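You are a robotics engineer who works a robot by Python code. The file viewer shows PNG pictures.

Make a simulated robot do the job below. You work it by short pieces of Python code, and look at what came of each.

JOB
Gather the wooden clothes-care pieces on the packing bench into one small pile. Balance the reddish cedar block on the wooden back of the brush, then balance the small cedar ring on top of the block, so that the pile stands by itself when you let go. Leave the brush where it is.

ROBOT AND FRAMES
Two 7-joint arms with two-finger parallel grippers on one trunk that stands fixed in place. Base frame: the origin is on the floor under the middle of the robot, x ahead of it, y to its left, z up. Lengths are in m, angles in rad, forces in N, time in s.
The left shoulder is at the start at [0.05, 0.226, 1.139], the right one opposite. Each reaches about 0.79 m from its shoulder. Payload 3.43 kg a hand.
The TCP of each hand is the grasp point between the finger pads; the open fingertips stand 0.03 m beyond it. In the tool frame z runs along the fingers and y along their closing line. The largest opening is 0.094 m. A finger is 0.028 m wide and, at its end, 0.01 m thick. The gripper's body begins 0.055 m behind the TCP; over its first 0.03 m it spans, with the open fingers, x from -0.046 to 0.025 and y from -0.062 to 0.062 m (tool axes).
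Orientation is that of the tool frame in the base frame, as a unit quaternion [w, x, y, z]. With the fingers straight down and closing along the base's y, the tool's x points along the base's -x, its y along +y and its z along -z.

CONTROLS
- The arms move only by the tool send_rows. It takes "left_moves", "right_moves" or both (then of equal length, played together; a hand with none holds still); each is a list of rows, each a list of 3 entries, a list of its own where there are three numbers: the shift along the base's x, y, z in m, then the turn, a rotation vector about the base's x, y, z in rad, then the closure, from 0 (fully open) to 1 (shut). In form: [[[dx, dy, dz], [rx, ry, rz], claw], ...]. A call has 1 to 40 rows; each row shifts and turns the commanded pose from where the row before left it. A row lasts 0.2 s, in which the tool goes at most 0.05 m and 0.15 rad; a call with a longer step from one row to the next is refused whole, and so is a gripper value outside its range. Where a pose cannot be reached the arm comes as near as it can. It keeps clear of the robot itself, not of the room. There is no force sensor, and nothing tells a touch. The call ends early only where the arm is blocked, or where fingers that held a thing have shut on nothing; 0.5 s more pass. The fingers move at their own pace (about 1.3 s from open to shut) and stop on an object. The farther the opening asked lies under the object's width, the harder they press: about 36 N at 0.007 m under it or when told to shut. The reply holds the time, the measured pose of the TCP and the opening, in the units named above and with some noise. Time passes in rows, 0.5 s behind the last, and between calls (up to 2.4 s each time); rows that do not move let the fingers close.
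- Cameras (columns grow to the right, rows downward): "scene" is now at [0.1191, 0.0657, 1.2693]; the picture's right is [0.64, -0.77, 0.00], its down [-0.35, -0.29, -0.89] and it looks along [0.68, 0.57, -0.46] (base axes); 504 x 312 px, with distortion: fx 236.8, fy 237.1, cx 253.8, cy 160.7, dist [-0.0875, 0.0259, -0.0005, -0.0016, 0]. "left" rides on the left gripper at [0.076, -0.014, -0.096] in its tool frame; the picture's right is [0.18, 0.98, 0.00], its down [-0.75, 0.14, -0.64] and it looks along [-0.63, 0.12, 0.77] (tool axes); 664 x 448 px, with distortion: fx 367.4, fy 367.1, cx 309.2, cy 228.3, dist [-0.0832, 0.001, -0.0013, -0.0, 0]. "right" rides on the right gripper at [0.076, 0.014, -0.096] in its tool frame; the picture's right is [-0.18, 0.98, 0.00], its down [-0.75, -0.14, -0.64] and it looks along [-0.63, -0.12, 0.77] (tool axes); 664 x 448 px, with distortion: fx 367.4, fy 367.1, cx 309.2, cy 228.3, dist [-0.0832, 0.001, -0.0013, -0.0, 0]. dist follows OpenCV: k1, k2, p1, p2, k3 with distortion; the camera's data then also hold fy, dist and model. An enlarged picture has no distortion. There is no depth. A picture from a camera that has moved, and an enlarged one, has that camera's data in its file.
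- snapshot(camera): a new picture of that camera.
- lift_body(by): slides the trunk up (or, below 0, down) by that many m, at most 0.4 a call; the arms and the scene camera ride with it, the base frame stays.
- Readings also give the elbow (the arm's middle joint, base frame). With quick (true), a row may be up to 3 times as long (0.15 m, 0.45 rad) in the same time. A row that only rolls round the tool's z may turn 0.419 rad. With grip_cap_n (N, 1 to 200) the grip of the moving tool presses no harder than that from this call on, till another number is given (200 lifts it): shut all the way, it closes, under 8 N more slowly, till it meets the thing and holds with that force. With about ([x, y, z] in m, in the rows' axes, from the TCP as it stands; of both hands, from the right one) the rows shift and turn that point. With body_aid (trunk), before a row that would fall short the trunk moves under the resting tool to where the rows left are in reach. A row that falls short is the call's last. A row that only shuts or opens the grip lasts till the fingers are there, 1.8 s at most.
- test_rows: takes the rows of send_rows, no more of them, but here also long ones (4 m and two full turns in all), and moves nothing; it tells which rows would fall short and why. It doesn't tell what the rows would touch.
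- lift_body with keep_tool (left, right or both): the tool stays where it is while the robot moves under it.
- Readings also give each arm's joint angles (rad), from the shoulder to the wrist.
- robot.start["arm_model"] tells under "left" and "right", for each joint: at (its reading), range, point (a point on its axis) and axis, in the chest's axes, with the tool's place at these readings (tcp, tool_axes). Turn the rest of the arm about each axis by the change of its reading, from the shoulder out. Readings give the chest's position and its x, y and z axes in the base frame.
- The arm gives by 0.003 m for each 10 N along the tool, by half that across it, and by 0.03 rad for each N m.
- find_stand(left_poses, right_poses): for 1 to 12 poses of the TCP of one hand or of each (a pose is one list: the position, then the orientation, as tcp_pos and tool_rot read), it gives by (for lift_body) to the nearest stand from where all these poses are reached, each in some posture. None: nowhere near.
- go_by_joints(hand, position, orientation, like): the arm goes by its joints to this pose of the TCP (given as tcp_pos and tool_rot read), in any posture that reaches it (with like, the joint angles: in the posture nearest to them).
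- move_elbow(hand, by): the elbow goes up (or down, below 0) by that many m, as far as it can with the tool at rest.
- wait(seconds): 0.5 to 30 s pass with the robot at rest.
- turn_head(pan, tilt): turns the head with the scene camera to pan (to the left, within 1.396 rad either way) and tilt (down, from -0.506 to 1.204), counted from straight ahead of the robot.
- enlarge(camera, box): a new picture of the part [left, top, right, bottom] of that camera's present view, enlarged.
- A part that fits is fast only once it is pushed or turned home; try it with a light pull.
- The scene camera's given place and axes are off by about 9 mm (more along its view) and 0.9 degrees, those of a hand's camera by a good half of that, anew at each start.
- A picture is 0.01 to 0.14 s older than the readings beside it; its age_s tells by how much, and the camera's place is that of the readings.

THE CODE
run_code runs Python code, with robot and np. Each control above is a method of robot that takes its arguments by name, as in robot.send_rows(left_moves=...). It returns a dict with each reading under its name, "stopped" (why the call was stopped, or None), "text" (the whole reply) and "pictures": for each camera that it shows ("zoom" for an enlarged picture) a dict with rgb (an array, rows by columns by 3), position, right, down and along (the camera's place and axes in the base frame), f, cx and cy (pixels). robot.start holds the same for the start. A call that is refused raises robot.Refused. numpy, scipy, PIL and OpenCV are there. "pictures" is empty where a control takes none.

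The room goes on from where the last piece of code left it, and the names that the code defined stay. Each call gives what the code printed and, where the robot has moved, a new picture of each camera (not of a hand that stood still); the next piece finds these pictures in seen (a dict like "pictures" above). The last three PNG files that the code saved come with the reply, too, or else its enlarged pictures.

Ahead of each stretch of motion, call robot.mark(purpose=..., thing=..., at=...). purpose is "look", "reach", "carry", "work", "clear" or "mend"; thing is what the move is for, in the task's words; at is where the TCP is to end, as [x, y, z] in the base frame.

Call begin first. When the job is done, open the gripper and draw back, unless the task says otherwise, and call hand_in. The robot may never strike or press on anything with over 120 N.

Request:
begin()

```text
The code runs in /workdir/runs/start0.
time_s: 0.0
left_tcp_pos: [0.3407, 0.4783, 1.0759]
left_tool_rot: [-0.001, 0.0, 1.0, 0.001]
left_gripper_width: 0.0942
left_joint angles: [2.03, -0.201, 1.62, 1.784, 1.122, 1.522, 1.58]
left_elbow: [0.3223, 0.1838, 1.2739]
right_tcp_pos: [0.3461, 0.0252, 1.0834]
right_tool_rot: [0.0, 0.0, 1.0, 0.0]
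right_gripper_width: 0.0937
right_joint angles: [1.976, 0.211, -1.548, 1.77, -1.161, 1.597, -1.574]
right_elbow: [0.3277, -0.2707, 1.2566]
trunk travel left (down, up): [-0.166, 0.1]
chest position: [-0.0007, 0.0003, 1.138]
chest axes: [[1.0, 0.0, 0.0], [0.0, 1.0, 0.0], [0.0, 0.0, 1.0]]
head pan, tilt: [0.693, 0.473]
at 0 s; pictures: scene, right, left
```

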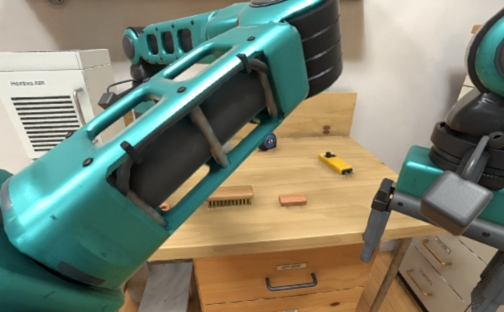

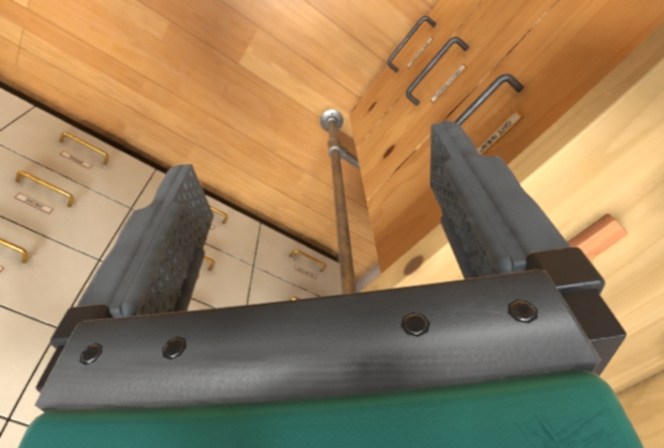

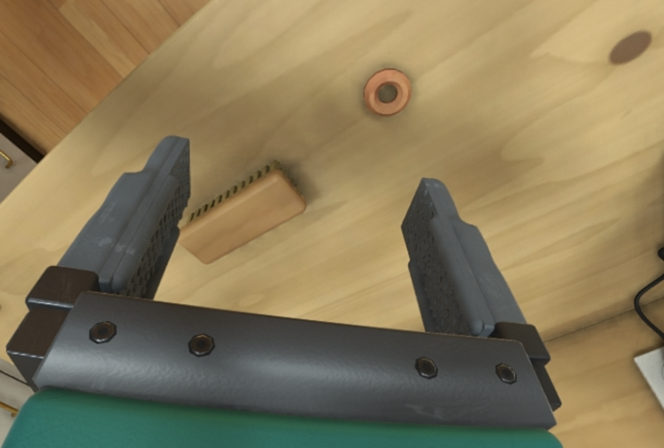

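```python
import json
print(robot.start.keys())
for k,v in robot.start['pictures'].items():
    print(k,{a:(b if a!='rgb' else b.shape) for a,b in v.items()})
print(robot.start['arm_model'])
from PIL import Image
z1=robot.enlarge(camera='scene',box=[150,150,330,250])
z2=robot.enlarge(camera='left',box=[160,130,340,290])
z3=robot.enlarge(camera='left',box=[340,50,440,140])
for z in (z1,z2,z3):
    print({a:(b if a!='rgb' else b.shape) for a,b in z['pictures']['zoom'].items()})
```

```text
dict_keys(['stopped', 'text', 'time_s', 'left_tcp_pos', 'left_tool_rot', 'left_gripper_width', 'left_joint angles', 'left_elbow', 'right_tcp_pos', 'right_tool_rot', 'right_gripper_width', 'right_joint angles', 'right_elbow', 'trunk travel left (down, up)', 'chest position', 'chest axes', 'head pan, tilt', 'pictures', 'arm_model'])
scene {'position': array([0.1191, 0.0657, 1.2693]), 'right': array([ 0.6394, -0.7689,  0.    ]), 'down': array([-0.3501, -0.2911, -0.8903]), 'along': array([ 0.6846,  0.5693, -0.4553]), 'f': 236.8, 'cx': 253.8, 'cy': 160.7, 'fy': 237.1, 'dist': array([-0.0875,  0.0259, -0.0005, -0.0016,  0.    ]), 'model': 'radial', 'age_s': 0.101, 'rgb': (312, 504, 3)}
right {'position': array([0.2697, 0.0379, 1.1806]), 'right': array([0.1843, 0.9828, 0.0017]), 'down': array([ 0.7526, -0.1422,  0.643 ]), 'along': array([ 0.6322, -0.1172, -0.7659]), 'f': 367.4, 'cx': 309.2, 'cy': 228.3, 'fy': 367.1, 'dist': array([-0.0832,  0.001 , -0.0013, -0.    ,  0.    ]), 'model': 'radial', 'age_s': 0.118, 'rgb': (448, 664, 3)}
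left {'position': array([0.265 , 0.4646, 1.1726]), 'right': array([-1.847e-01,  9.828e-01,  4.000e-04]), 'down': array([0.7531, 0.1413, 0.6426]), 'along': array([ 0.6315,  0.119 , -0.7663]), 'f': 367.4, 'cx': 309.2, 'cy': 228.3, 'fy': 367.1, 'dist': array([-0.0832,  0.001 , -0.0013, -0.    ,  0.    ]), 'model': 'radial', 'age_s': 0.123, 'rgb': (448, 664, 3)}
{'left': {'at': [2.02947, -0.19984, 1.62001, 1.7839, 1.12207, 1.52175, 1.58005], 'range': [[-1.15192, 2.96706], [-0.40143, 2.56563], [-2.56563, 2.56563], [0.03491, 2.51327], [-2.86234, 2.86234], [-2.00713, 2.00713], [-3.00197, 3.00197]], 'point': [[0.05, 0.1612, 0.0], [0.05, 0.2256, 0.0], [0.1301, 0.2075, 0.0396], [0.321, 0.1849, 0.1327], [0.3399, 0.2791, 0.1368], [0.3417, 0.4788, 0.127], [0.3417, 0.4788, 0.072]], 'axis': [[0.0, -1.0, 0.0], [-0.4428, 0.0, 0.8966], [-0.8788, 0.1986, -0.434], [-0.4335, 0.0482, 0.8999], [-0.0093, -0.9988, 0.049], [-1.0, 0.0093, -0.0001], [-0.0001, -0.0001, 1.0]], 'slides': [False, False, False, False, False, False, False], 'tcp': [0.3417, 0.4788, -0.063], 'tool_axes': [[-1.0, 0.0001, -0.0001], [0.0001, 1.0, 0.0001], [0.0001, 0.0001, -1.0]]}, 'right': {'at': [1.97624, 0.21153, -1.54758, 1.76907, -1.16082, 1.59628, -1.57341], 'range': [[-1.15192, 2.96706], [-0.40143, 2.56563], [-2.56563, 2.56563], [0.03491, 2.51327], [-2.86234, 2.86234], [-2.00713, 2.00713], [-3.00197, 3.00197]], 'point': [[0.05, -0.1612, 0.0], [0.05, -0.2256, 0.0], [0.1319, -0.2448, 0.0352], [0.3266, -0.2699, 0.1193], [0.3453, -0.1761, 0.1297], [0.3459, 0.0238, 0.1349], [0.3459, 0.0238, 0.0799]], 'axis': [[0.0, -1.0, 0.0], [0.3945, 0.0, -0.9189], [0.8984, -0.2099, 0.3857], [-0.3989, -0.0227, 0.9167], [0.0032, 0.9997, 0.0261], [-1.0, 0.0032, -0.0002], [0.0002, 0.0007, -1.0]], 'slides': [False, False, False, False, False,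 False, False], 'tcp': [0.3459, 0.0239, -0.0551], 'tool_axes': [[-1.0, 0.0005, -0.0002], [0.0005, 1.0, 0.0007], [0.0002, 0.0007, -1.0]]}}
{'position': array([0.1191, 0.0657, 1.2693]), 'right': array([ 0.6394, -0.7689,  0.    ]), 'down': array([-0.3501, -0.2911, -0.8903]), 'along': array([ 0.6846,  0.5693, -0.4553]), 'f': 646.8, 'cx': 290.7, 'cy': 45.8, 'age_s': 0.101, 'rgb': (313, 504, 3)}
{'position': array([0.265 , 0.4646, 1.1726]), 'right': array([-1.847e-01,  9.828e-01,  4.000e-04]), 'down': array([0.7531, 0.1413, 0.6426]), 'along': array([ 0.6315,  0.119 , -0.7663]), 'f': 1006.2, 'cx': 498.0, 'cy': 274.5, 'age_s': 0.123, 'rgb': (447, 664, 3)}
{'position': array([0.265 , 0.4646, 1.1726]), 'right': array([-1.847e-01,  9.828e-01,  4.000e-04]), 'down': array([0.7531, 0.1413, 0.6426]), 'along': array([ 0.6315,  0.119 , -0.7663]), 'f': 1726.8, 'cx': -57.8, 'cy': 864.1, 'age_s': 0.123, 'rgb': (447, 664, 3)}
at 0 s; pictures: 002_zoom.png, 003_zoom.png, 004_zoom.png
```

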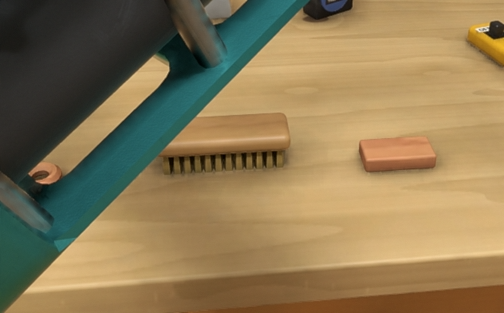

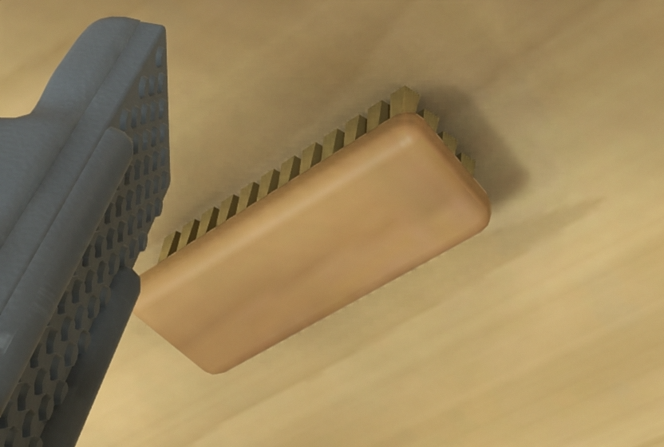

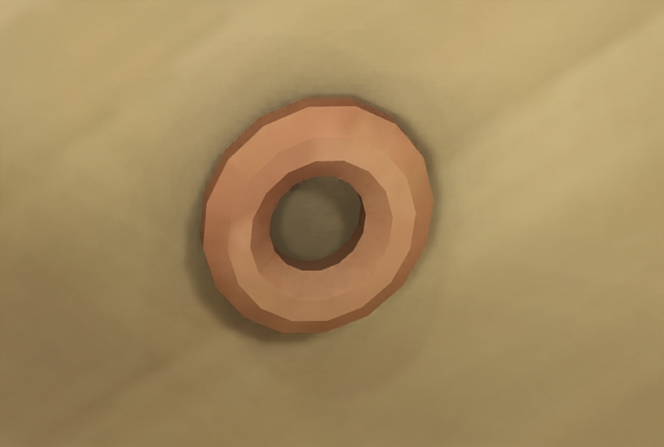

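```python
import cv2
def ray(p,u,v):
    fy=p.get('fy',p['f'])
    if 'dist' in p and p['dist'] is not None:
        K=np.array([[p['f'],0,p['cx']],[0,fy,p['cy']],[0,0,1]])
        x,y=cv2.undistortPoints(np.array([[[u,v]]],float),K,np.array(p['dist'],float))[0,0]
    else:
        x,y=(u-p['cx'])/p['f'],(v-p['cy'])/fy
    d=p['along']+x*p['right']+y*p['down']
    return np.array(p['position']),d/np.linalg.norm(d)
def onz(p,u,v,z):
    o,d=ray(p,u,v); return o+d*(z-o[2])/d[2]
def tri(*rs):
    A=np.zeros((3,3));b=np.zeros(3)
    for o,d in rs:
        M=np.eye(3)-np.outer(d,d);A+=M;b+=M@o
    X=np.linalg.solve(A,b)
    return X,[np.linalg.norm(np.cross(X-o,d)) for o,d in rs]
def proj(p,X):
    X=np.atleast_2d(X)-p['position']
    c=np.stack([X@p['right'],X@p['down'],X@p['along']],1)
    K=np.array([[p['f'],0,p['cx']],[0,p.get('fy',p['f']),p['cy']],[0,0,1]])
    d=np.array(p['dist'],float) if 'dist' in p else np.zeros(5)
    return cv2.projectPoints(c,np.zeros(3),np.zeros(3),K,d)[0][:,0]
Z1,Z2,Z3=[z['pictures']['zoom'] for z in (z1,z2,z3)]
S0=robot.start['pictures']
print('ring',tri(ray(Z1,42,174),ray(Z3,318,215)))
Z4=robot.enlarge(camera='scene',box=[195,170,265,215])['pictures']['zoom']
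Z5=robot.enlarge(camera='scene',box=[262,180,322,218])['pictures']['zoom']
Z6=robot.enlarge(camera='right',box=[540,190,660,275])['pictures']['zoom']
```

```text
ring (array([0.34356992, 0.54254129, 0.89617617]), [np.float64(0.005933235097046619), np.float64(0.005933235097046503)])
at 0 s; pictures: 005_zoom.png, 006_zoom.png, 007_zoom.png
```

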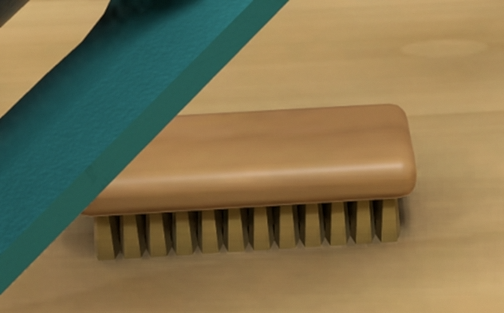

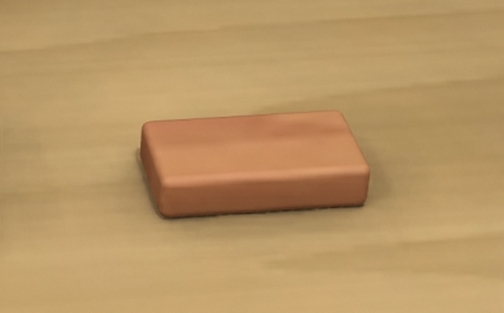

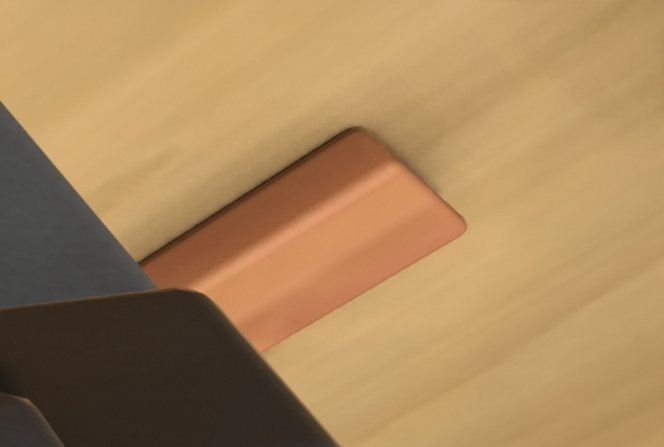

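```python
np.set_printoptions(precision=4,suppress=True)
print('blk nl bot',tri(ray(Z6,357,125),ray(Z5,163,218)))
print('blk fl top',tri(ray(Z6,467,226),ray(Z5,141,123)))
print('blk nl top',tri(ray(Z6,395,165),ray(Z5,163,183)))
print('br fr top',tri(ray(Z2,216,376),ray(Z4,403,104)))
print('br nl bot',tri(ray(Z2,404,86),ray(Z4,98,260)))
print('br nr bot',tri(ray(Z2,165,236),ray(Z4,398,240)))
for z in (0.87,0.88,0.89):
    print(z,'ring',onz(Z3,318,215,z+.005),onz(Z1,42,174,z+.005))
    print(' blk',[onz(Z5,*p,z) for p in [(163,218),(368,205)]],onz(Z6,357,125,z))
    print(' blktop',[onz(Z5,*p,z+.015) for p in [(163,183),(368,171),(341,110),(141,123)]])
    print(' br',[onz(Z2,*p,z) for p in [(404,86),(165,236)]],[onz(Z4,*p,z) for p in [(98,260),(398,240)]])
Image.fromarray(S0['scene']['rgb']).resize((1512,936),Image.LANCZOS).save('s.png')
```

```text
blk nl bot (array([0.5953, 0.3567, 0.8376]), [np.float64(0.0016159287326735863), np.float64(0.0016159287326736856)])
blk fl top (array([0.6283, 0.3892, 0.8467]), [np.float64(0.001991402044421332), np.float64(0.0019914020444211987)])
blk nl top (array([0.6007, 0.3609, 0.8483]), [np.float64(0.0018505968180274539), np.float64(0.0018505968180274849)])
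br fr top (array([0.5321, 0.4144, 0.9218]), [np.float64(0.002935850612006644), np.float64(0.0029358506120066674)])
br nl bot (array([0.4207, 0.4658, 0.889 ]), [np.float64(0.005868360279630766), np.float64(0.005868360279630656)])
br nr bot (array([0.5   , 0.3892, 0.8873]), [np.float64(0.003451075379969479), np.float64(0.003451075379969433)])
0.87 ring [0.356  0.5472 0.875 ] [0.3496 0.5695 0.875 ]
 blk [array([0.5575, 0.3337, 0.87  ]), array([0.6071, 0.2848, 0.87  ])] [0.5664 0.3281 0.87  ]
 blktop [array([0.5562, 0.3338, 0.885 ]), array([0.6049, 0.2853, 0.885 ]), array([0.6301, 0.3094, 0.885 ]), array([0.5794, 0.3583, 0.885 ])]
 br [array([0.4382, 0.4648, 0.87  ]), array([0.5189, 0.3836, 0.87  ])] [array([0.4282, 0.4836, 0.87  ]), array([0.5121, 0.4022, 0.87  ])]
0.88 ring [0.353  0.5444 0.885 ] [0.3438 0.5567 0.885 ]
 blk [array([0.5465, 0.3269, 0.88  ]), array([0.5949, 0.2793, 0.88  ])] [0.5569 0.3188 0.88  ]
 blktop [array([0.5448, 0.3268, 0.895 ]), array([0.5923, 0.2796, 0.895 ]), array([0.6168, 0.3031, 0.895 ]), array([0.5674, 0.3507, 0.895 ])]
 br [array([0.4325, 0.4648, 0.88  ]), array([0.5105, 0.3863, 0.88  ])] [array([0.4204, 0.4732, 0.88  ]), array([0.5023, 0.3937, 0.88  ])]
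0.89 ring [0.3499 0.5417 0.895 ] [0.3379 0.544  0.895 ]
 blk [array([0.5355, 0.3202, 0.89  ]), array([0.5826, 0.2738, 0.89  ])] [0.5473 0.3094 0.89  ]
 blktop [array([0.5335, 0.3198, 0.905 ]), array([0.5796, 0.2739, 0.905 ]), array([0.6035, 0.2967, 0.905 ]), array([0.5555, 0.3431, 0.905 ])]
 br [array([0.4268, 0.4648, 0.89  ]), array([0.5022, 0.389 , 0.89  ])] [array([0.4127, 0.4627, 0.89  ]), array([0.4925, 0.3853, 0.89  ])]
at 0 s; pictures: s.png
```

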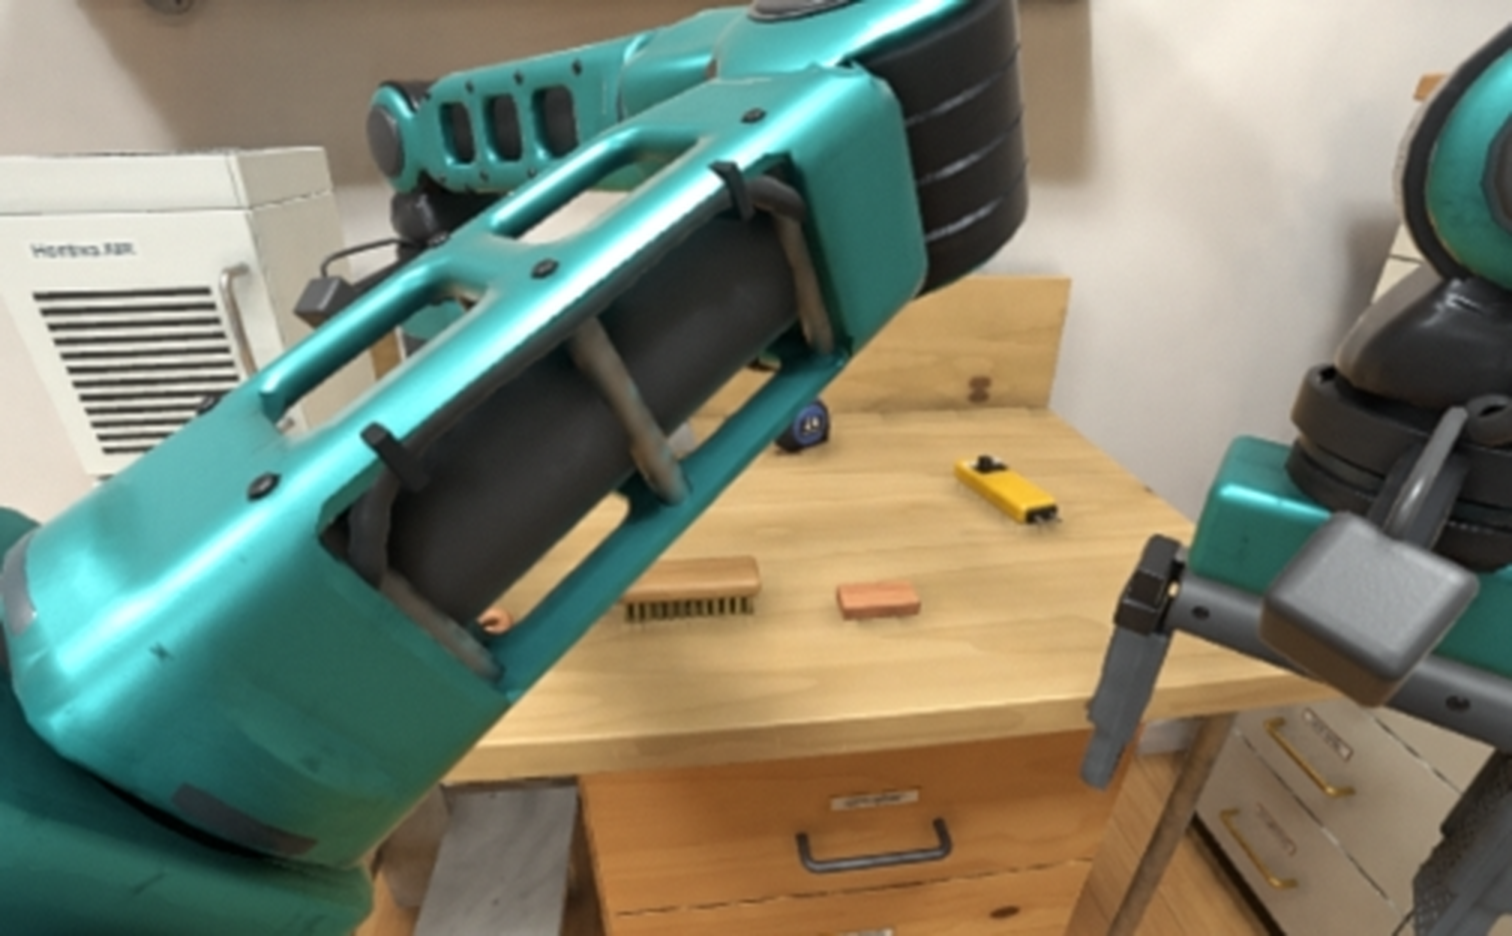

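```python
from scipy.spatial.transform import Rotation as Ro
def Rq(q): return Ro.from_quat([q[1],q[2],q[3],q[0]])
st=robot.start
R0=Rq(st['left_tool_rot']).as_matrix(); T0=np.array(st['left_tcp_pos'])
L0=S0['left']
for s in (-1,1):
    for x in (-0.014,-0.007,0,0.007,0.014):
        print(s,x,proj(L0,T0+R0@np.array([x,s*0.047,0.03])))
F1=robot.enlarge(camera='left',box=[90,120,250,300])['pictures']['zoom']
F2=robot.enlarge(camera='left',box=[370,160,530,340])['pictures']['zoom']
r=robot.test_rows(left_moves=[[[0.58-T0[0],0.315-T0[1],0.99-T0[2]],[0,0,-0.785],0.3],[[0,0,-0.08],[0,0,0],0.3],[[0,0,0.08],[0,0,0],0.3],[[-0.095,0.125,-0.03],[0,0,0],0.3],[[-0.135,0.103,0.03],[0,0,0],0.3],[[0,0,-0.08],[0,0,0],0.3]])
print(r['text'])
```

```text
-1 -0.014 [[189.5783 182.9186]]
-1 -0.007 [[189.2784 168.4326]]
-1 0 [[188.9958 153.0859]]
-1 0.007 [[188.7363 136.8151]]
-1 0.014 [[188.5069 119.5534]]
1 -0.014 [[407.058  216.2853]]
1 -0.007 [[412.7515 203.6879]]
1 0 [[418.7363 190.3901]]
1 0.007 [[425.0296 176.3438]]
1 0.014 [[431.6487 161.4983]]
every row is in reach
at 0 s; pictures: scene, 008_zoom.png, 009_zoom.png
```

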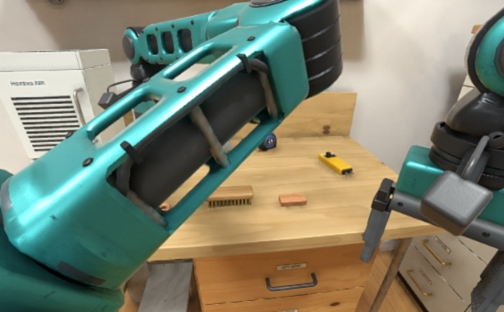

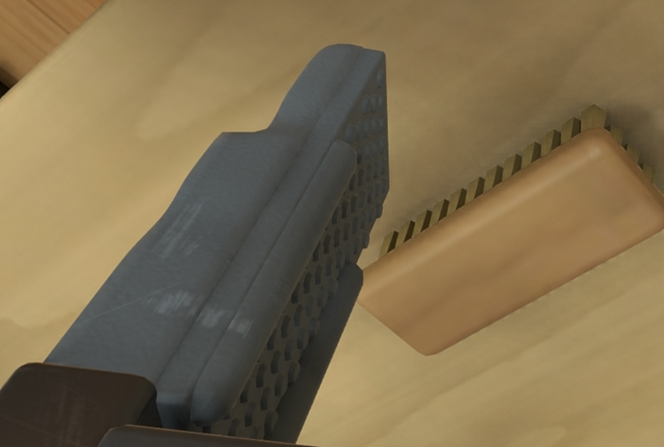

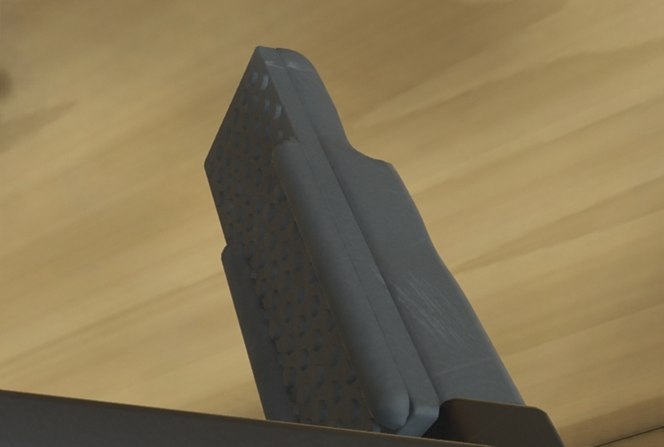

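```python
def intool(p,u,v,R,T,z=0.03):
    o,d=ray(p,u,v);o=R.T@(o-T);d=R.T@d
    return o+d*(z-o[2])/d[2]
for p,uv in ((F1,(385,53)),(F1,(388,190)),(F2,(257,46)),(F2,(204,165))):
    print(intool(p,*uv,R0,T0))
cmd={'p':T0.copy(),'yaw':0.0,'g':0.0}
def plan(points,yaw=None,g=None,v=0.035,nmin=3):
    # smooth path through points (Bezier control points), eased
    P=np.array([cmd['p']]+[np.array(q,float) for q in points])
    t=np.linspace(0,1,400)[:,None]
    from scipy.special import comb
    k=len(P)-1
    C=sum(comb(k,i)*(1-t)**(k-i)*t**i*P[i] for i in range(k+1))
    s=np.r_[0,np.cumsum(np.linalg.norm(np.diff(C,axis=0),axis=1))]
    yaw=cmd['yaw'] if yaw is None else yaw
    g=cmd['g'] if g is None else g
    n=int(max(nmin,np.ceil(1.5*s[-1]/v),np.ceil(1.5*abs(yaw-cmd['yaw'])/0.14)))
    u=np.linspace(0,1,n+1);e=3*u**2-2*u**3
    Q=np.stack([np.interp(e*s[-1],s,C[:,i]) for i in range(3)],1)
    rows=[[(Q[i+1]-Q[i]).tolist(),[0,0,float((yaw-cmd['yaw'])*(e[i+1]-e[i]))],float(cmd['g']+(g-cmd['g'])*u[i+1])] for i in range(n)]
    return rows,P[-1],yaw,g
def go(points,yaw=None,g=None,v=0.035,nmin=3,**kw):
    rows,p,yaw,g=plan(points,yaw,g,v,nmin)
    r=robot.send_rows(left_moves=rows,**kw)
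    cmd.update(p=p,yaw=yaw,g=g)
    print(r['stopped'],r['time_s'],r['left_tcp_pos'],r['left_tool_rot'],r['left_gripper_width'],r['left_elbow'])
    return r
tgt=[0.578,0.318,1.0]
robot.mark(purpose='reach',thing='cedar block',at=[0.58,0.315,0.915])
r1=go([[0.50,0.37,1.06],tgt],yaw=-0.775,g=0.3,v=0.045)
```

```text
[ 0.006  -0.0468  0.03  ]
[-0.0205 -0.0469  0.03  ]
[0.0063 0.0461 0.03  ]
[-0.0203  0.0463  0.03  ]
None 2.5 [0.58, 0.3201, 0.9988] [0.0, 0.379, 0.926, -0.001] 0.066 [0.3379, 0.1503, 1.2014]
at 2 s; pictures: scene, left
```

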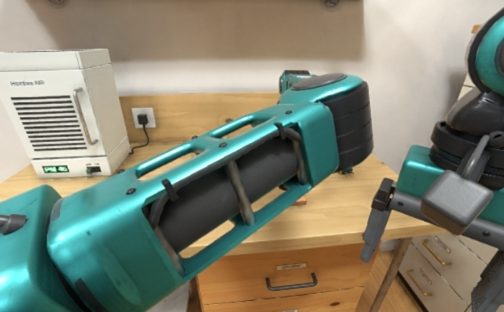

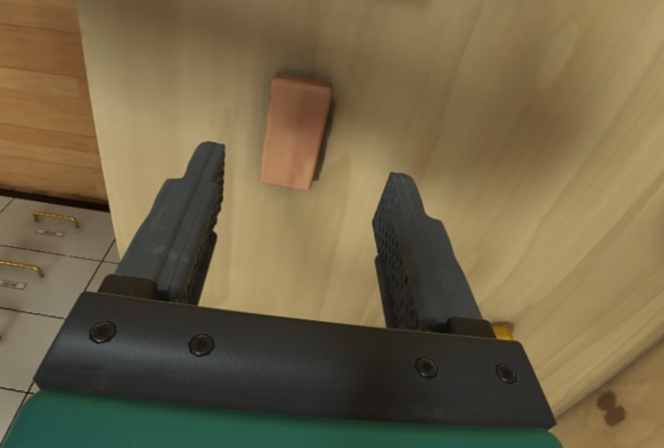

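```python
V1=seen['left']; SC1=seen['scene']
e=robot.enlarge(camera='left',box=[200,60,400,200]); B1=e['pictures']['zoom']
print(e['text'])
print({a:(b if a!='rgb' else b.shape) for a,b in B1.items()})
F3=robot.enlarge(camera='left',box=[180,120,430,260])['pictures']['zoom']
print({a:(b if a!='rgb' else b.shape) for a,b in F3.items()})
print({a:(b if a!='rgb' else b.shape) for a,b in V1.items()})
print(r1['text'])
```

```text
3.10 times; it has an f, cx and cy of its own
{'position': array([0.5138, 0.3629, 1.0934]), 'right': array([ 0.5572,  0.8304, -0.003 ]), 'down': array([ 0.6374, -0.4254,  0.6426]), 'along': array([ 0.5322, -0.3599, -0.7663]), 'f': 1138.6, 'cx': 361.4, 'cy': 534.6, 'age_s': 0.122, 'rgb': (447, 664, 3)}
{'position': array([0.5138, 0.3629, 1.0934]), 'right': array([ 0.5572,  0.8304, -0.003 ]), 'down': array([ 0.6374, -0.4254,  0.6426]), 'along': array([ 0.5322, -0.3599, -0.7663]), 'f': 959.6, 'cx': 343.2, 'cy': 325.3, 'age_s': 0.122, 'rgb': (447, 664, 3)}
{'position': array([0.5138, 0.3629, 1.0934]), 'right': array([ 0.5572,  0.8304, -0.003 ]), 'down': array([ 0.6374, -0.4254,  0.6426]), 'along': array([ 0.5322, -0.3599, -0.7663]), 'f': 367.4, 'cx': 309.2, 'cy': 228.3, 'fy': 367.1, 'dist': array([-0.0832,  0.001 , -0.0013, -0.    ,  0.    ]), 'model': 'radial', 'age_s': 0.122, 'rgb': (448, 664, 3)}
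time_s: 2.5
left_tcp_pos: [0.58, 0.3201, 0.9988]
left_tool_rot: [0.0, 0.379, 0.926, -0.001]
left_gripper_width: 0.066
left_joint angles: [1.796, -0.316, 1.841, 1.031, 1.286, 1.515, 1.686]
left_elbow: [0.3379, 0.1503, 1.2014]
right_tcp_pos: [0.3462, 0.0252, 1.0834]
right_tool_rot: [0.0, 0.0, 1.0, 0.0]
right_gripper_width: 0.0937
right_joint angles: [1.977, 0.211, -1.546, 1.768, -1.161, 1.597, -1.574]
right_elbow: [0.3277, -0.2707, 1.2566]
left joints allow a turn about the tool's z of: [4.887, -1.222]
trunk travel left (down, up): [-0.166, 0.1]
chest position: [-0.0006, 0.0003, 1.1376]
chest axes: [[1.0, 0.0, -0.0001], [0.0, 1.0, 0.0], [0.0001, 0.0, 1.0]]
head pan, tilt: [0.693, 0.473]
at 2 s; pictures: 014_zoom.png, 015_zoom.png
```

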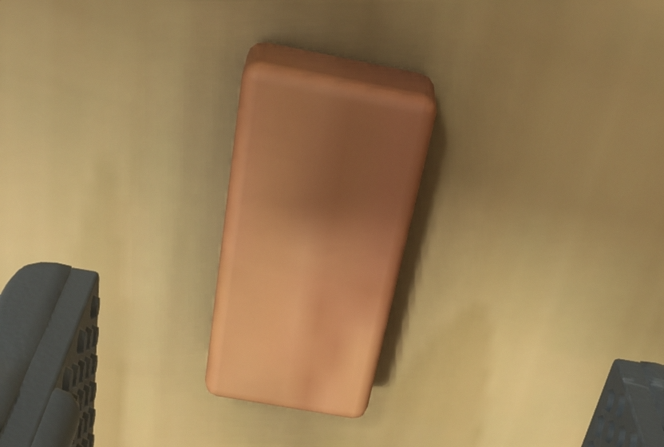

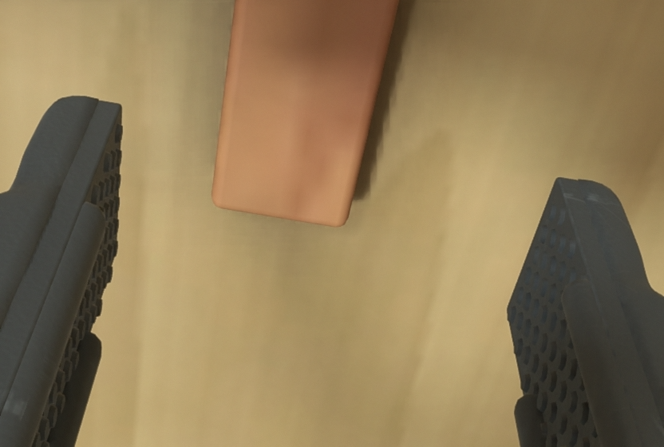

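```python
R1=Rq(r1['left_tool_rot']).as_matrix(); T1=np.array(r1['left_tcp_pos'])
CAM=np.array([0.076,-0.014,-0.096])
print('T from cam',V1['position']-R1@CAM, L0['position']-R0@CAM)
for p,uv in ((F3,(121,104)),(F3,(558,177)),(F3,(507,312))):
    print(intool(p,*uv,R1,V1['position']-R1@CAM))
for p,uv in ((F1,(385,53)),(F1,(388,190)),(F2,(257,46)),(F2,(204,165))):
    print(intool(p,*uv,R0,L0['position']-R0@CAM))
top=[(243,60),(438,98),(365,420),(204,394)] # nl, fl, fr, nr
sc=[(161,180),(139,123),(341,109),(370,169)]
for a,b in zip(top,sc): print(tri(ray(B1,*a),ray(Z5,*b)))
print('with right',tri(ray(B1,*top[1]),ray(Z6,470,228)),tri(ray(B1,250,38),ray(Z6,357,122)))
for z in (0.885,0.895,0.905):
    P=np.array([onz(B1,*a,z) for a in top])
    print(z,P.mean(0),[round(np.linalg.norm(P[i]-P[(i+1)%4]),4) for i in range(4)],np.arctan2(*((P[2]+P[3]-P[0]-P[1])[1::-1])))
```

```text
T from cam [0.5777 0.3194 0.9974] [0.3408 0.4788 1.0765]
[ 0.0071 -0.0336  0.03  ]
[0.0071 0.032  0.03  ]
[-0.0197  0.0321  0.03  ]
[ 0.0065 -0.0471  0.03  ]
[-0.0199 -0.0472  0.03  ]
[0.0067 0.0454 0.03  ]
[-0.0198  0.0456  0.03  ]
(array([0.5462, 0.3194, 0.9022]), [np.float64(0.008355523970790651), np.float64(0.008355523970790747)])
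(array([0.5685, 0.3425, 0.9016]), [np.float64(0.008854197700415515), np.float64(0.008854197700415768)])
(array([0.6139, 0.2963, 0.9047]), [np.float64(0.006719005945623801), np.float64(0.0067190059456237825)])
(array([0.5922, 0.2734, 0.9035]), [np.float64(0.006848404109693585), np.float64(0.006848404109693498)])
with right (array([0.5755, 0.3363, 0.8995]), [np.float64(0.0006126844014927712), np.float64(0.0006126844014926082)]) (array([0.5522, 0.313 , 0.8855]), [np.float64(0.0014295914994138373), np.float64(0.0014295914994136652)])
0.885 [0.5937 0.2964 0.885 ] [np.float64(0.0354), np.float64(0.0713), np.float64(0.0355), np.float64(0.0712)] -0.7758259764493444
0.895 [0.5899 0.2996 0.895 ] [np.float64(0.0337), np.float64(0.0678), np.float64(0.0338), np.float64(0.0678)] -0.7758259764493433
0.905 [0.586  0.3027 0.905 ] [np.float64(0.032), np.float64(0.0644), np.float64(0.0321), np.float64(0.0643)] -0.7758259764493445
at 2 s; pictures: none, as the robot has not moved
```

```python
def ortho(p,z,x0=0.2,x1=0.95,y0=0.05,y1=0.85,res=0.001):
    xs=np.arange(x1,x0,-res);ys=np.arange(y1,y0,-res)
    X,Y=np.meshgrid(xs,ys,indexing='ij')
    P=np.stack([X,Y,np.full_like(X,z)],-1)-p['position']
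    a=P@p['along'];x=P@p['right']/a;y=P@p['down']/a
    r2=x*x+y*y
    if 'dist' in p:
        k1,k2,p1,p2,k3=p['dist'];f=1+k1*r2+k2*r2**2
        x,y=x*f+2*p1*x*y+p2*(r2+2*x*x),y*f+p1*(r2+2*y*y)+2*p2*x*y
    u=p['f']*x+p['cx'];v=p.get('fy',p['f'])*y+p['cy']
    u[(a<=0)|(r2>2.5)]=-10
    return cv2.remap(p['rgb'],u.astype('f4'),v.astype('f4'),cv2.INTER_LINEAR)
Image.fromarray(np.hstack([ortho(L0,0.885),ortho(V1,0.885)])).save('o.png')
RF=robot.enlarge(camera='right',box=[150,100,500,300])['pictures']['zoom']
Image.fromarray(RF['rgb']).save('rf.png')
```

```text
at 2 s; pictures: o.png, rf.png
```

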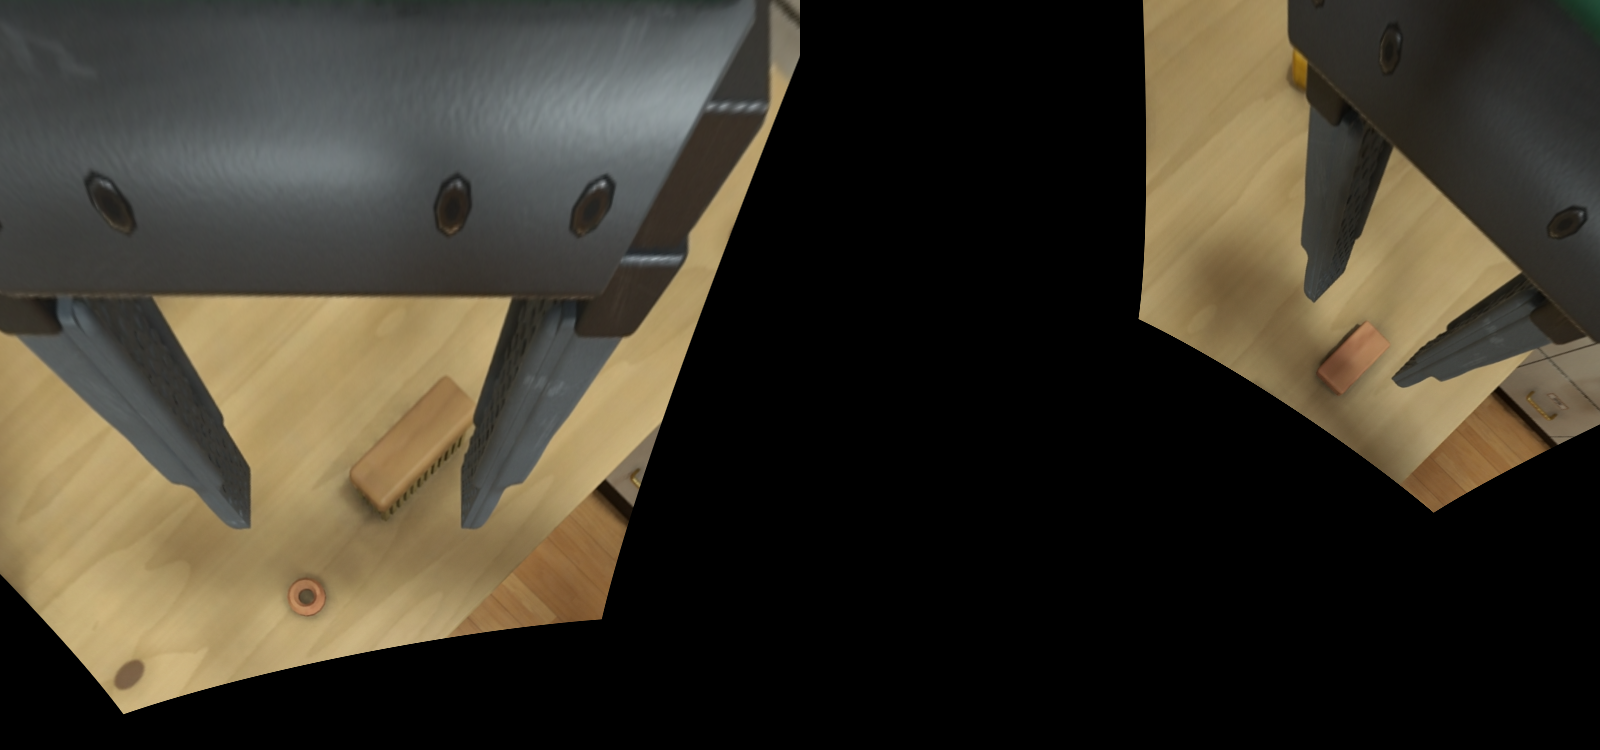

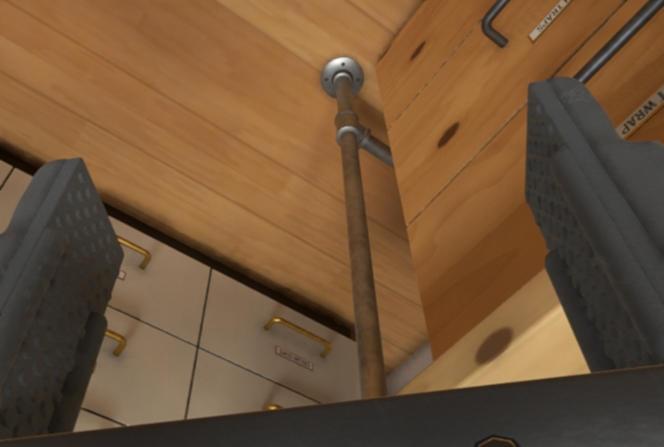

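```python
RR=Rq(r1['right_tool_rot']).as_matrix(); CAMR=np.array([0.076,0.014,-0.096])
rfp=[(81,157),(124,252),(529,83),(526,200)]
for uv in rfp: print(intool(RF,*uv,RR,RF['position']-RR@CAMR))
from scipy.optimize import least_squares
def corr(p,m):
    A=np.stack([p['right'],p['down'],p['along']],1)
    A2=A@Ro.from_rotvec(m[3:]).as_matrix()
    q=dict(p);q['position']=p['position']+A@m[:3];q['right'],q['down'],q['along']=A2.T
    return q
def pr(p,X):
    X=np.asarray(X)-p['position'];a=X@p['along']
    return np.array([p['f']*(X@p['right'])/a+p['cx'],p['f']*(X@p['down'])/a+p['cy']])
def res(x,show=False):
    ml,ms,mr=x[:6],x[6:12],x[12:18]
    zb,bx,by,byaw,bL,bW,bH=x[18:25]
    ring=np.r_[x[25:27],zb+0.005];p1=np.r_[x[27:29],zb];p2=np.r_[x[29:31],zb];p3=x[31:34];fw=x[34]
    out=list(ml[:3]/0.003)+list(ml[3:]/0.005)+list(mr[:3]/0.003)+list(mr[3:]/0.005)+list(ms[:3]/np.array([.004,.004,.007]))+list(ms[3:]/0.009)
    def ob(p,m,X,uv,s): out.extend((pr(corr(p,m),X)-uv)/s)
    u=np.array([np.cos(byaw),np.sin(byaw),0]);w=np.array([-u[1],u[0],0]);c=np.array([bx,by,zb])
    def B(a,b,h): return c+a*u*bL/2+b*w*bW/2+[0,0,h*bH]
    cs=[(-1,-1),(-1,1),(1,1),(1,-1)]
    for k,a,b in zip(cs,top,[(159,181),(138,122),(342,109),(371,169)]):
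        ob(B1,ml,B(*k,1),a,5);ob(Z5,ms,B(*k,1),b,3)
    ob(B1,ml,B(-1,-1,0),(249,39),5);ob(B1,ml,B(-1,1,0),(434,76),5)
    ob(Z5,ms,B(-1,-1,0),(160,219),3);ob(Z5,ms,B(1,-1,0),(368,206),3)
    ob(Z6,mr,B(-1,1,1),(472,228),6);ob(Z6,mr,B(-1,-1,0),(357,122),6)
    ob(Z3,ml,ring,(318,215),8);ob(Z1,ms,ring,(41,174),3)
    ob(Z2,ml,p1,(404,86),5);ob(Z4,ms,p1,(98,260),4)
    ob(Z2,ml,p2,(165,236),5);ob(Z4,ms,p2,(398,240),4)
    ob(Z2,ml,p3,(216,376),6);ob(Z4,ms,p3,(403,104),5)
    Ta=L0['position']-R0@CAM;Tb=V1['position']-R1@CAM;Tr=RF['position']-RR@CAMR
    for p,uv,a,b in ((F1,(385,53),1,-1),(F1,(388,190),-1,-1),(F2,(257,46),1,1),(F2,(204,165),-1,1)):
        ob(p,ml,Ta+R0@[a*fw,b*0.047,0.03],uv,5)
    for p,uv,a,b in ((F3,(121,104),1,-1),(F3,(558,177),1,1),(F3,(507,312),-1,1)):
        ob(p,ml,Tb+R1@[a*fw,b*0.033,0.03],uv,4)
    for uv,(a,b) in zip(rfp,[(1,-1),(-1,-1),(1,1),(-1,1)]):
        ob(RF,mr,Tr+RR@[a*fw,b*0.047,0.03],uv,3)
    return np.array(out)
x0=np.r_[np.zeros(18),0.885,0.585,0.304,-0.776,0.066,0.033,0.015,0.35,0.543,0.43,0.465,0.51,0.386,0.53,0.41,0.92,0.0135]
sol=least_squares(res,x0,x_scale=0.01);x=sol.x
sd=np.sqrt(np.diag(np.linalg.inv(sol.jac.T@sol.jac)))
print(x[:18].reshape(3,6));print(x[18:]);print(sd[18:]);print(sol.cost, np.round(sol.fun,1))
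ML=x[:6].copy()
```

```text
[ 0.0133 -0.0448  0.03  ]
[-0.0126 -0.0448  0.03  ]
[0.0126 0.0479 0.03  ]
[-0.0153  0.0481  0.03  ]
[[ 0.0024 -0.0045 -0.0056  0.0001 -0.0027  0.0008]
 [ 0.0042  0.0007 -0.0047 -0.0019  0.0119  0.0014]
 [-0.0012  0.0005 -0.0014  0.0041 -0.0007 -0.0095]]
[ 0.8792  0.5864  0.3039 -0.7827  0.0691  0.0341  0.0143  0.3467  0.5456
  0.4262  0.4643  0.5067  0.384   0.5438  0.411   0.9107  0.0135]
[0.0021 0.001  0.0007 0.0094 0.0008 0.0007 0.0009 0.0016 0.0017 0.0018
 0.0016 0.0021 0.0016 0.0038 0.0021 0.0036 0.0003]
13.230435921183838 [ 0.8 -1.5 -1.9  0.  -0.5  0.2 -0.4  0.2 -0.5  0.8 -0.1 -1.9  1.   0.2
 -0.7 -0.2  1.3  0.2  0.3  0.2  1.   0.6  0.1  0.3  0.9 -0.3 -0.3  0.4
 -0.4  0.  -0.1  0.4  0.1  0.3  0.4 -0.7  0.2 -0.7 -0.2 -0.1 -0.4 -0.2
  0.2 -0.6 -0.2 -0.5  0.   0.2 -0.2  0.6 -0.4 -0.2 -0.2 -0.6 -0.9  0.6
 -0.7 -0.3 -0.1  0.3 -0.1  0.3 -0.2 -0.5  0.  -0.1  0.5 -0.3  0.2 -0.1
  0.3  0.2 -0.3  0.1 -0.3 -0.1 -0.2  0.1 -0.1  1.1  0.3  0.3 -0.1 -0.9]
at 2 s; pictures: none, as the robot has not moved
```

```python
cmd['p']=cmd['p']+np.array([0.0005,0.001,-0.0012])
robot.mark(purpose='reach',thing='cedar block',at=[0.5864,0.3039,0.912])
r2=go([[0.5864,0.3039,0.975],[0.5864,0.3039,0.932]],yaw=-0.779,g=0.38,v=0.03)
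V2=r2['pictures'].get('left')
B2=robot.enlarge(camera='left',box=[190,80,430,260])['pictures']['zoom']
R2=Rq(r2['left_tool_rot']).as_matrix()
print(B2['position']-R2@CAM)
```

```text
None 3.8 [0.5864, 0.3058, 0.9315] [0.001, 0.379, 0.926, 0.0] 0.06 [0.3431, 0.1461, 1.1665]
[0.5856 0.3047 0.9337]
at 4 s; pictures: scene, left, 018_zoom.png
```

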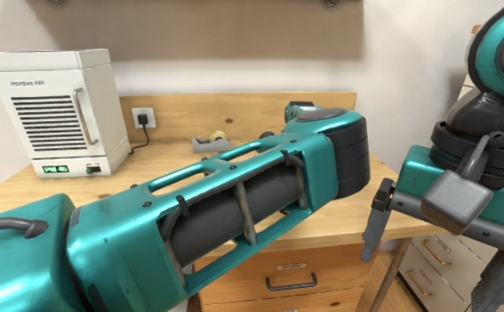

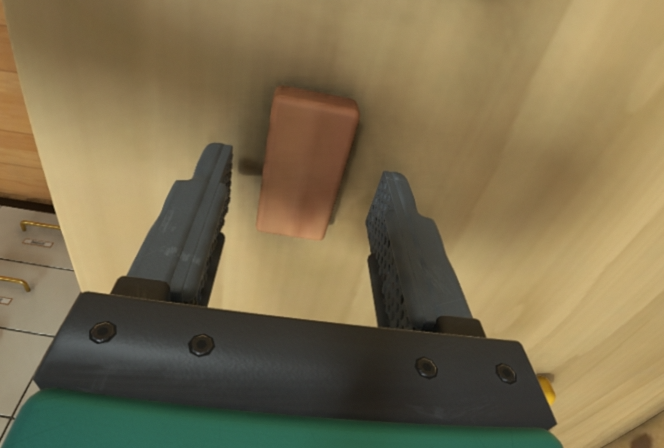

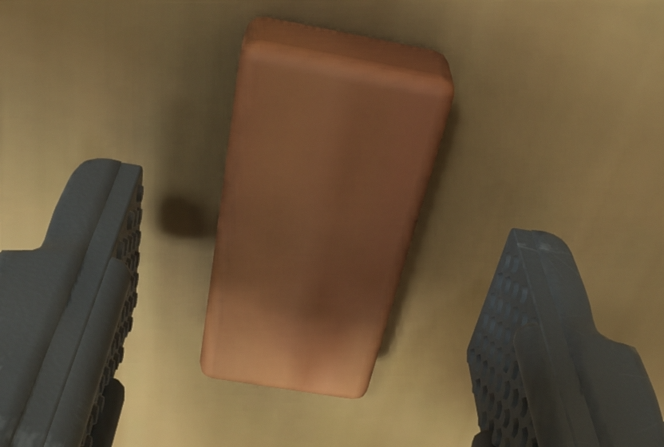

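```python
top2=[(239,45),(457,87),(365,401),(198,376)]
def fix(p,T,R):
    q=dict(p);q['position']=np.array(T)+R@CAM;return corr(q,ML)
B1c=fix(B1,[0.5785,0.3193,0.9987],R1);B2c=fix(B2,[0.5863,0.3045,0.9322],R2)
for a,b in zip(top,top2): print(tri(ray(B1c,*a),ray(B2c,*b)))
for z in (0.888,0.8935,0.899):
  for p,t in ((B1c,top),(B2c,top2)):
    P=np.array([onz(p,*a,z) for a in t])
    print(z,P.mean(0),np.array([np.linalg.norm(P[i]-P[(i+1)%4]) for i in range(4)]),np.arctan2(*((P[2]+P[3]-P[0]-P[1])[1::-1])))
print(onz(B2c,248,13,0.879),onz(B2c,239,45,0.8935),onz(B2c,449,52,0.879),onz(B2c,457,87,0.8935))
```

```text
(array([0.5469, 0.3198, 0.911 ]), [np.float64(0.00045283850860672065), np.float64(0.00045283850860691673)])
(array([0.5752, 0.3394, 0.8932]), [np.float64(0.000725934043158944), np.float64(0.0007259340431589938)])
(array([0.6262, 0.2897, 0.8898]), [np.float64(0.0004222435649036267), np.float64(0.00042224356490369716)])
(array([0.6011, 0.265 , 0.8901]), [np.float64(0.00037850174292364784), np.float64(0.00037850174292378537)])
0.888 [0.5895 0.3018 0.888 ] [0.0354 0.0711 0.0355 0.0711] -0.7782226098147322
0.888 [0.5899 0.3007 0.888 ] [0.0358 0.0703 0.0356 0.0702] -0.7820989082171613
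0.8935 [0.5874 0.3036 0.8935] [0.0344 0.0693 0.0345 0.0692] -0.7782226098147326
0.8935 [0.5871 0.3027 0.8935] [0.0344 0.0676 0.0342 0.0675] -0.7820989082171612
0.899 [0.5853 0.3053 0.899 ] [0.0335 0.0674 0.0336 0.0673] -0.7782226098147311
0.899 [0.5843 0.3048 0.899 ] [0.0331 0.0649 0.0329 0.0647] -0.7820989082171602
[0.5511 0.3146 0.879 ] [0.5509 0.3144 0.8935] [0.5753 0.3389 0.879 ] [0.5753 0.3387 0.8935]
at 4 s; pictures: none, as the robot has not moved
```

```python
robot.mark(purpose='reach',thing='cedar block',at=[0.588,0.3018,0.911])
r3=go([[0.588,0.3018,0.911]],g=0.42,v=0.015)
B3a=robot.enlarge(camera='left',box=[190,80,430,280])['pictures']['zoom']
r4=robot.send_rows(left_moves=[[[0,0,0],[0,0,0],1.0]],grip_cap_n=12);cmd['g']=1.0
print(r4['text'])
B3=robot.enlarge(camera='left',box=[190,80,430,280])['pictures']['zoom']
```

```text
None 4.8 [0.5873, 0.302, 0.911] [-0.001, 0.378, 0.926, -0.001] 0.056 [0.3436, 0.148, 1.1533]
time_s: 6.8
left_tcp_pos: [0.5874, 0.3019, 0.911]
left_tool_rot: [0.0, 0.378, 0.926, 0.0]
left_gripper_width: 0.0345
left_joint angles: [1.644, -0.326, 1.876, 0.991, 1.354, 1.377, 1.733]
left_elbow: [0.3442, 0.1436, 1.1537]
right_tcp_pos: [0.3461, 0.0252, 1.0834]
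right_tool_rot: [0.0, 0.0, 1.0, 0.0]
right_gripper_width: 0.0937
right_joint angles: [1.977, 0.211, -1.546, 1.768, -1.161, 1.597, -1.574]
right_elbow: [0.3277, -0.2707, 1.2566]
left joints allow a turn about the tool's z of: [4.887, -1.222]
trunk travel left (down, up): [-0.166, 0.1]
chest position: [-0.0007, 0.0003, 1.1376]
chest axes: [[1.0, 0.0, 0.0], [0.0, 1.0, 0.0], [0.0, 0.0, 1.0]]
head pan, tilt: [0.693, 0.473]
at 7 s; pictures: scene, left, 021_zoom.png, 023_zoom.png
```

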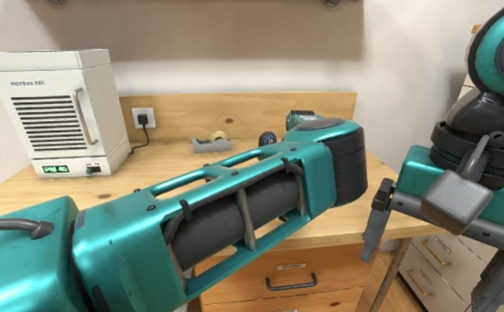

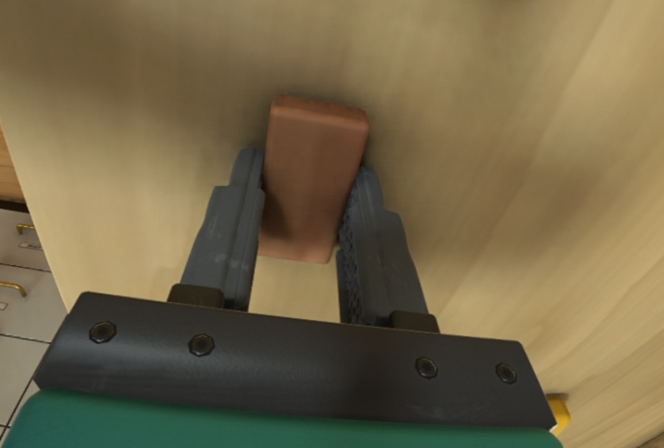

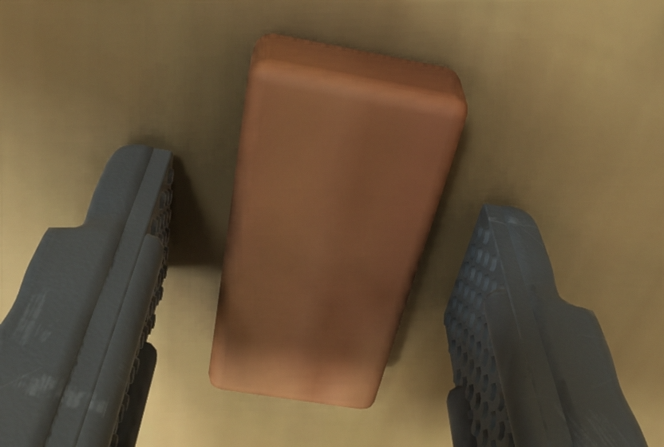

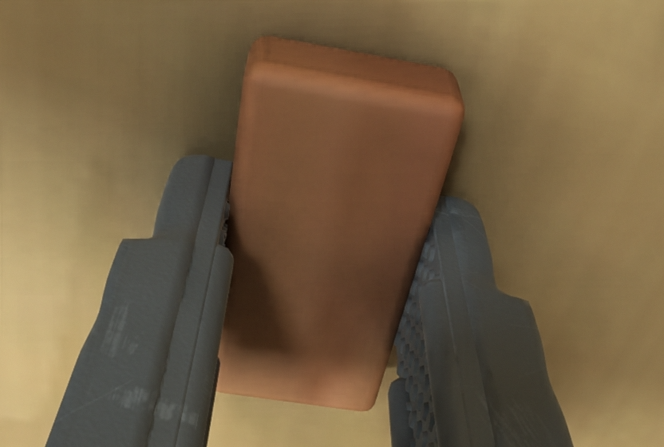

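```python
R3=Rq(r4['left_tool_rot']).as_matrix();T3=np.array([0.5876,0.3019,0.911])
B3c=fix(B3,T3,R3);B3ac=fix(B3a,T3,R3)
top3=[(249,64),(471,103),(374,412),(205,386)]
for z in (0.886,0.889,0.892,0.895):
  for p,t in ((B1c,top),(B2c,top2),(B3ac,top3)):
    P=np.array([onz(p,*a,z) for a in t])
    print(z,P.mean(0),np.array([np.linalg.norm(P[i]-P[(i+1)%4]) for i in range(4)]))
Z2c=corr(Z2,ML);Z4c=corr(Z4,x[6:12])
for z in (0.905,0.91,0.915):
    P=np.array([onz(Z2c,*a,z) for a in [(412,125),(497,219),(214,379),(128,308)]])
    print(z,P,P.mean(0),np.array([np.linalg.norm(P[i]-P[(i+1)%4]) for i in range(4)]),np.arctan2(*((P[2]-P[1])[1::-1])))
print(onz(Z2c,404,86,.878),onz(Z2c,165,236,.878),onz(Z2c,473,156,.878))
for z in (0.905,0.91,0.915): print(onz(Z4c,403,104,z),onz(Z4c,412,160,z))
print(onz(Z4c,398,240,.878),onz(Z4c,98,260,.878))
```

```text
0.886 [0.5902 0.3012 0.886 ] [0.0357 0.0718 0.0358 0.0718]
0.886 [0.5909 0.2999 0.886 ] [0.0363 0.0713 0.0361 0.0712]
0.886 [0.5893 0.3012 0.886 ] [0.0357 0.0716 0.0366 0.0704]
0.889 [0.5891 0.3021 0.889 ] [0.0352 0.0708 0.0353 0.0707]
0.889 [0.5894 0.301  0.889 ] [0.0356 0.0698 0.0354 0.0697]
0.889 [0.5876 0.3024 0.889 ] [0.0348 0.0698 0.0357 0.0687]
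0.892 [0.5879 0.3031 0.892 ] [0.0347 0.0698 0.0348 0.0697]
0.892 [0.5878 0.3022 0.892 ] [0.0348 0.0683 0.0346 0.0682]
0.892 [0.5859 0.3036 0.892 ] [0.034  0.0681 0.0348 0.0669]
0.895 [0.5868 0.3041 0.895 ] [0.0342 0.0688 0.0343 0.0687]
0.895 [0.5863 0.3033 0.895 ] [0.0341 0.0669 0.0339 0.0667]
0.895 [0.5842 0.3048 0.895 ] [0.0331 0.0663 0.0339 0.0652]
0.905 [[0.4248 0.4692 0.905 ]
 [0.4558 0.5017 0.905 ]
 [0.5506 0.4092 0.905 ]
 [0.5192 0.3787 0.905 ]] [0.4876 0.4397 0.905 ] [0.0449 0.1325 0.0438 0.1308] -0.7728554438565928
0.91 [[0.4217 0.4691 0.91  ]
 [0.4521 0.5011 0.91  ]
 [0.5452 0.4103 0.91  ]
 [0.5144 0.3803 0.91  ]] [0.4833 0.4402 0.91  ] [0.0441 0.13   0.043  0.1283] -0.7728554438565931
0.915 [[0.4186 0.4691 0.915 ]
 [0.4484 0.5004 0.915 ]
 [0.5397 0.4113 0.915 ]
 [0.5095 0.3819 0.915 ]] [0.4791 0.4407 0.915 ] [0.0432 0.1276 0.0421 0.1259] -0.7728554438565925
[0.4272 0.465  0.878 ] [0.506  0.3853 0.878 ] [0.4502 0.4921 0.878 ]
[0.5516 0.4171 0.905 ] [0.5232 0.3891 0.905 ]
[0.5457 0.4122 0.91  ] [0.5177 0.3846 0.91  ]
[0.5397 0.4073 0.915 ] [0.5122 0.3801 0.915 ]
[0.5082 0.3838 0.878 ] [0.4263 0.4642 0.878 ]
at 7 s; pictures: none, as the robot has not moved
```

```python
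robot.mark(purpose='carry',thing='cedar block',at=[0.484,0.440,0.947])
r5=go([[0.588,0.3018,1.01],[0.51,0.405,1.0],[0.484,0.440,0.972]],yaw=-0.776,v=0.035)
C1=robot.enlarge(camera='left',box=[170,0,450,300])['pictures']['zoom']
C2=robot.enlarge(camera='left',box=[240,0,400,120])['pictures']['zoom']
```

```text
stopped in row 8 (left hand): the held thing left the tool; the commanded pose is now the measured one 8.6 [0.5114, 0.4058, 0.9886] [0.001, 0.379, 0.926, 0.001] 0.0227 [0.341, 0.1686, 1.2115]
at 10 s; pictures: scene, left, 026_zoom.png, 027_zoom.png
```

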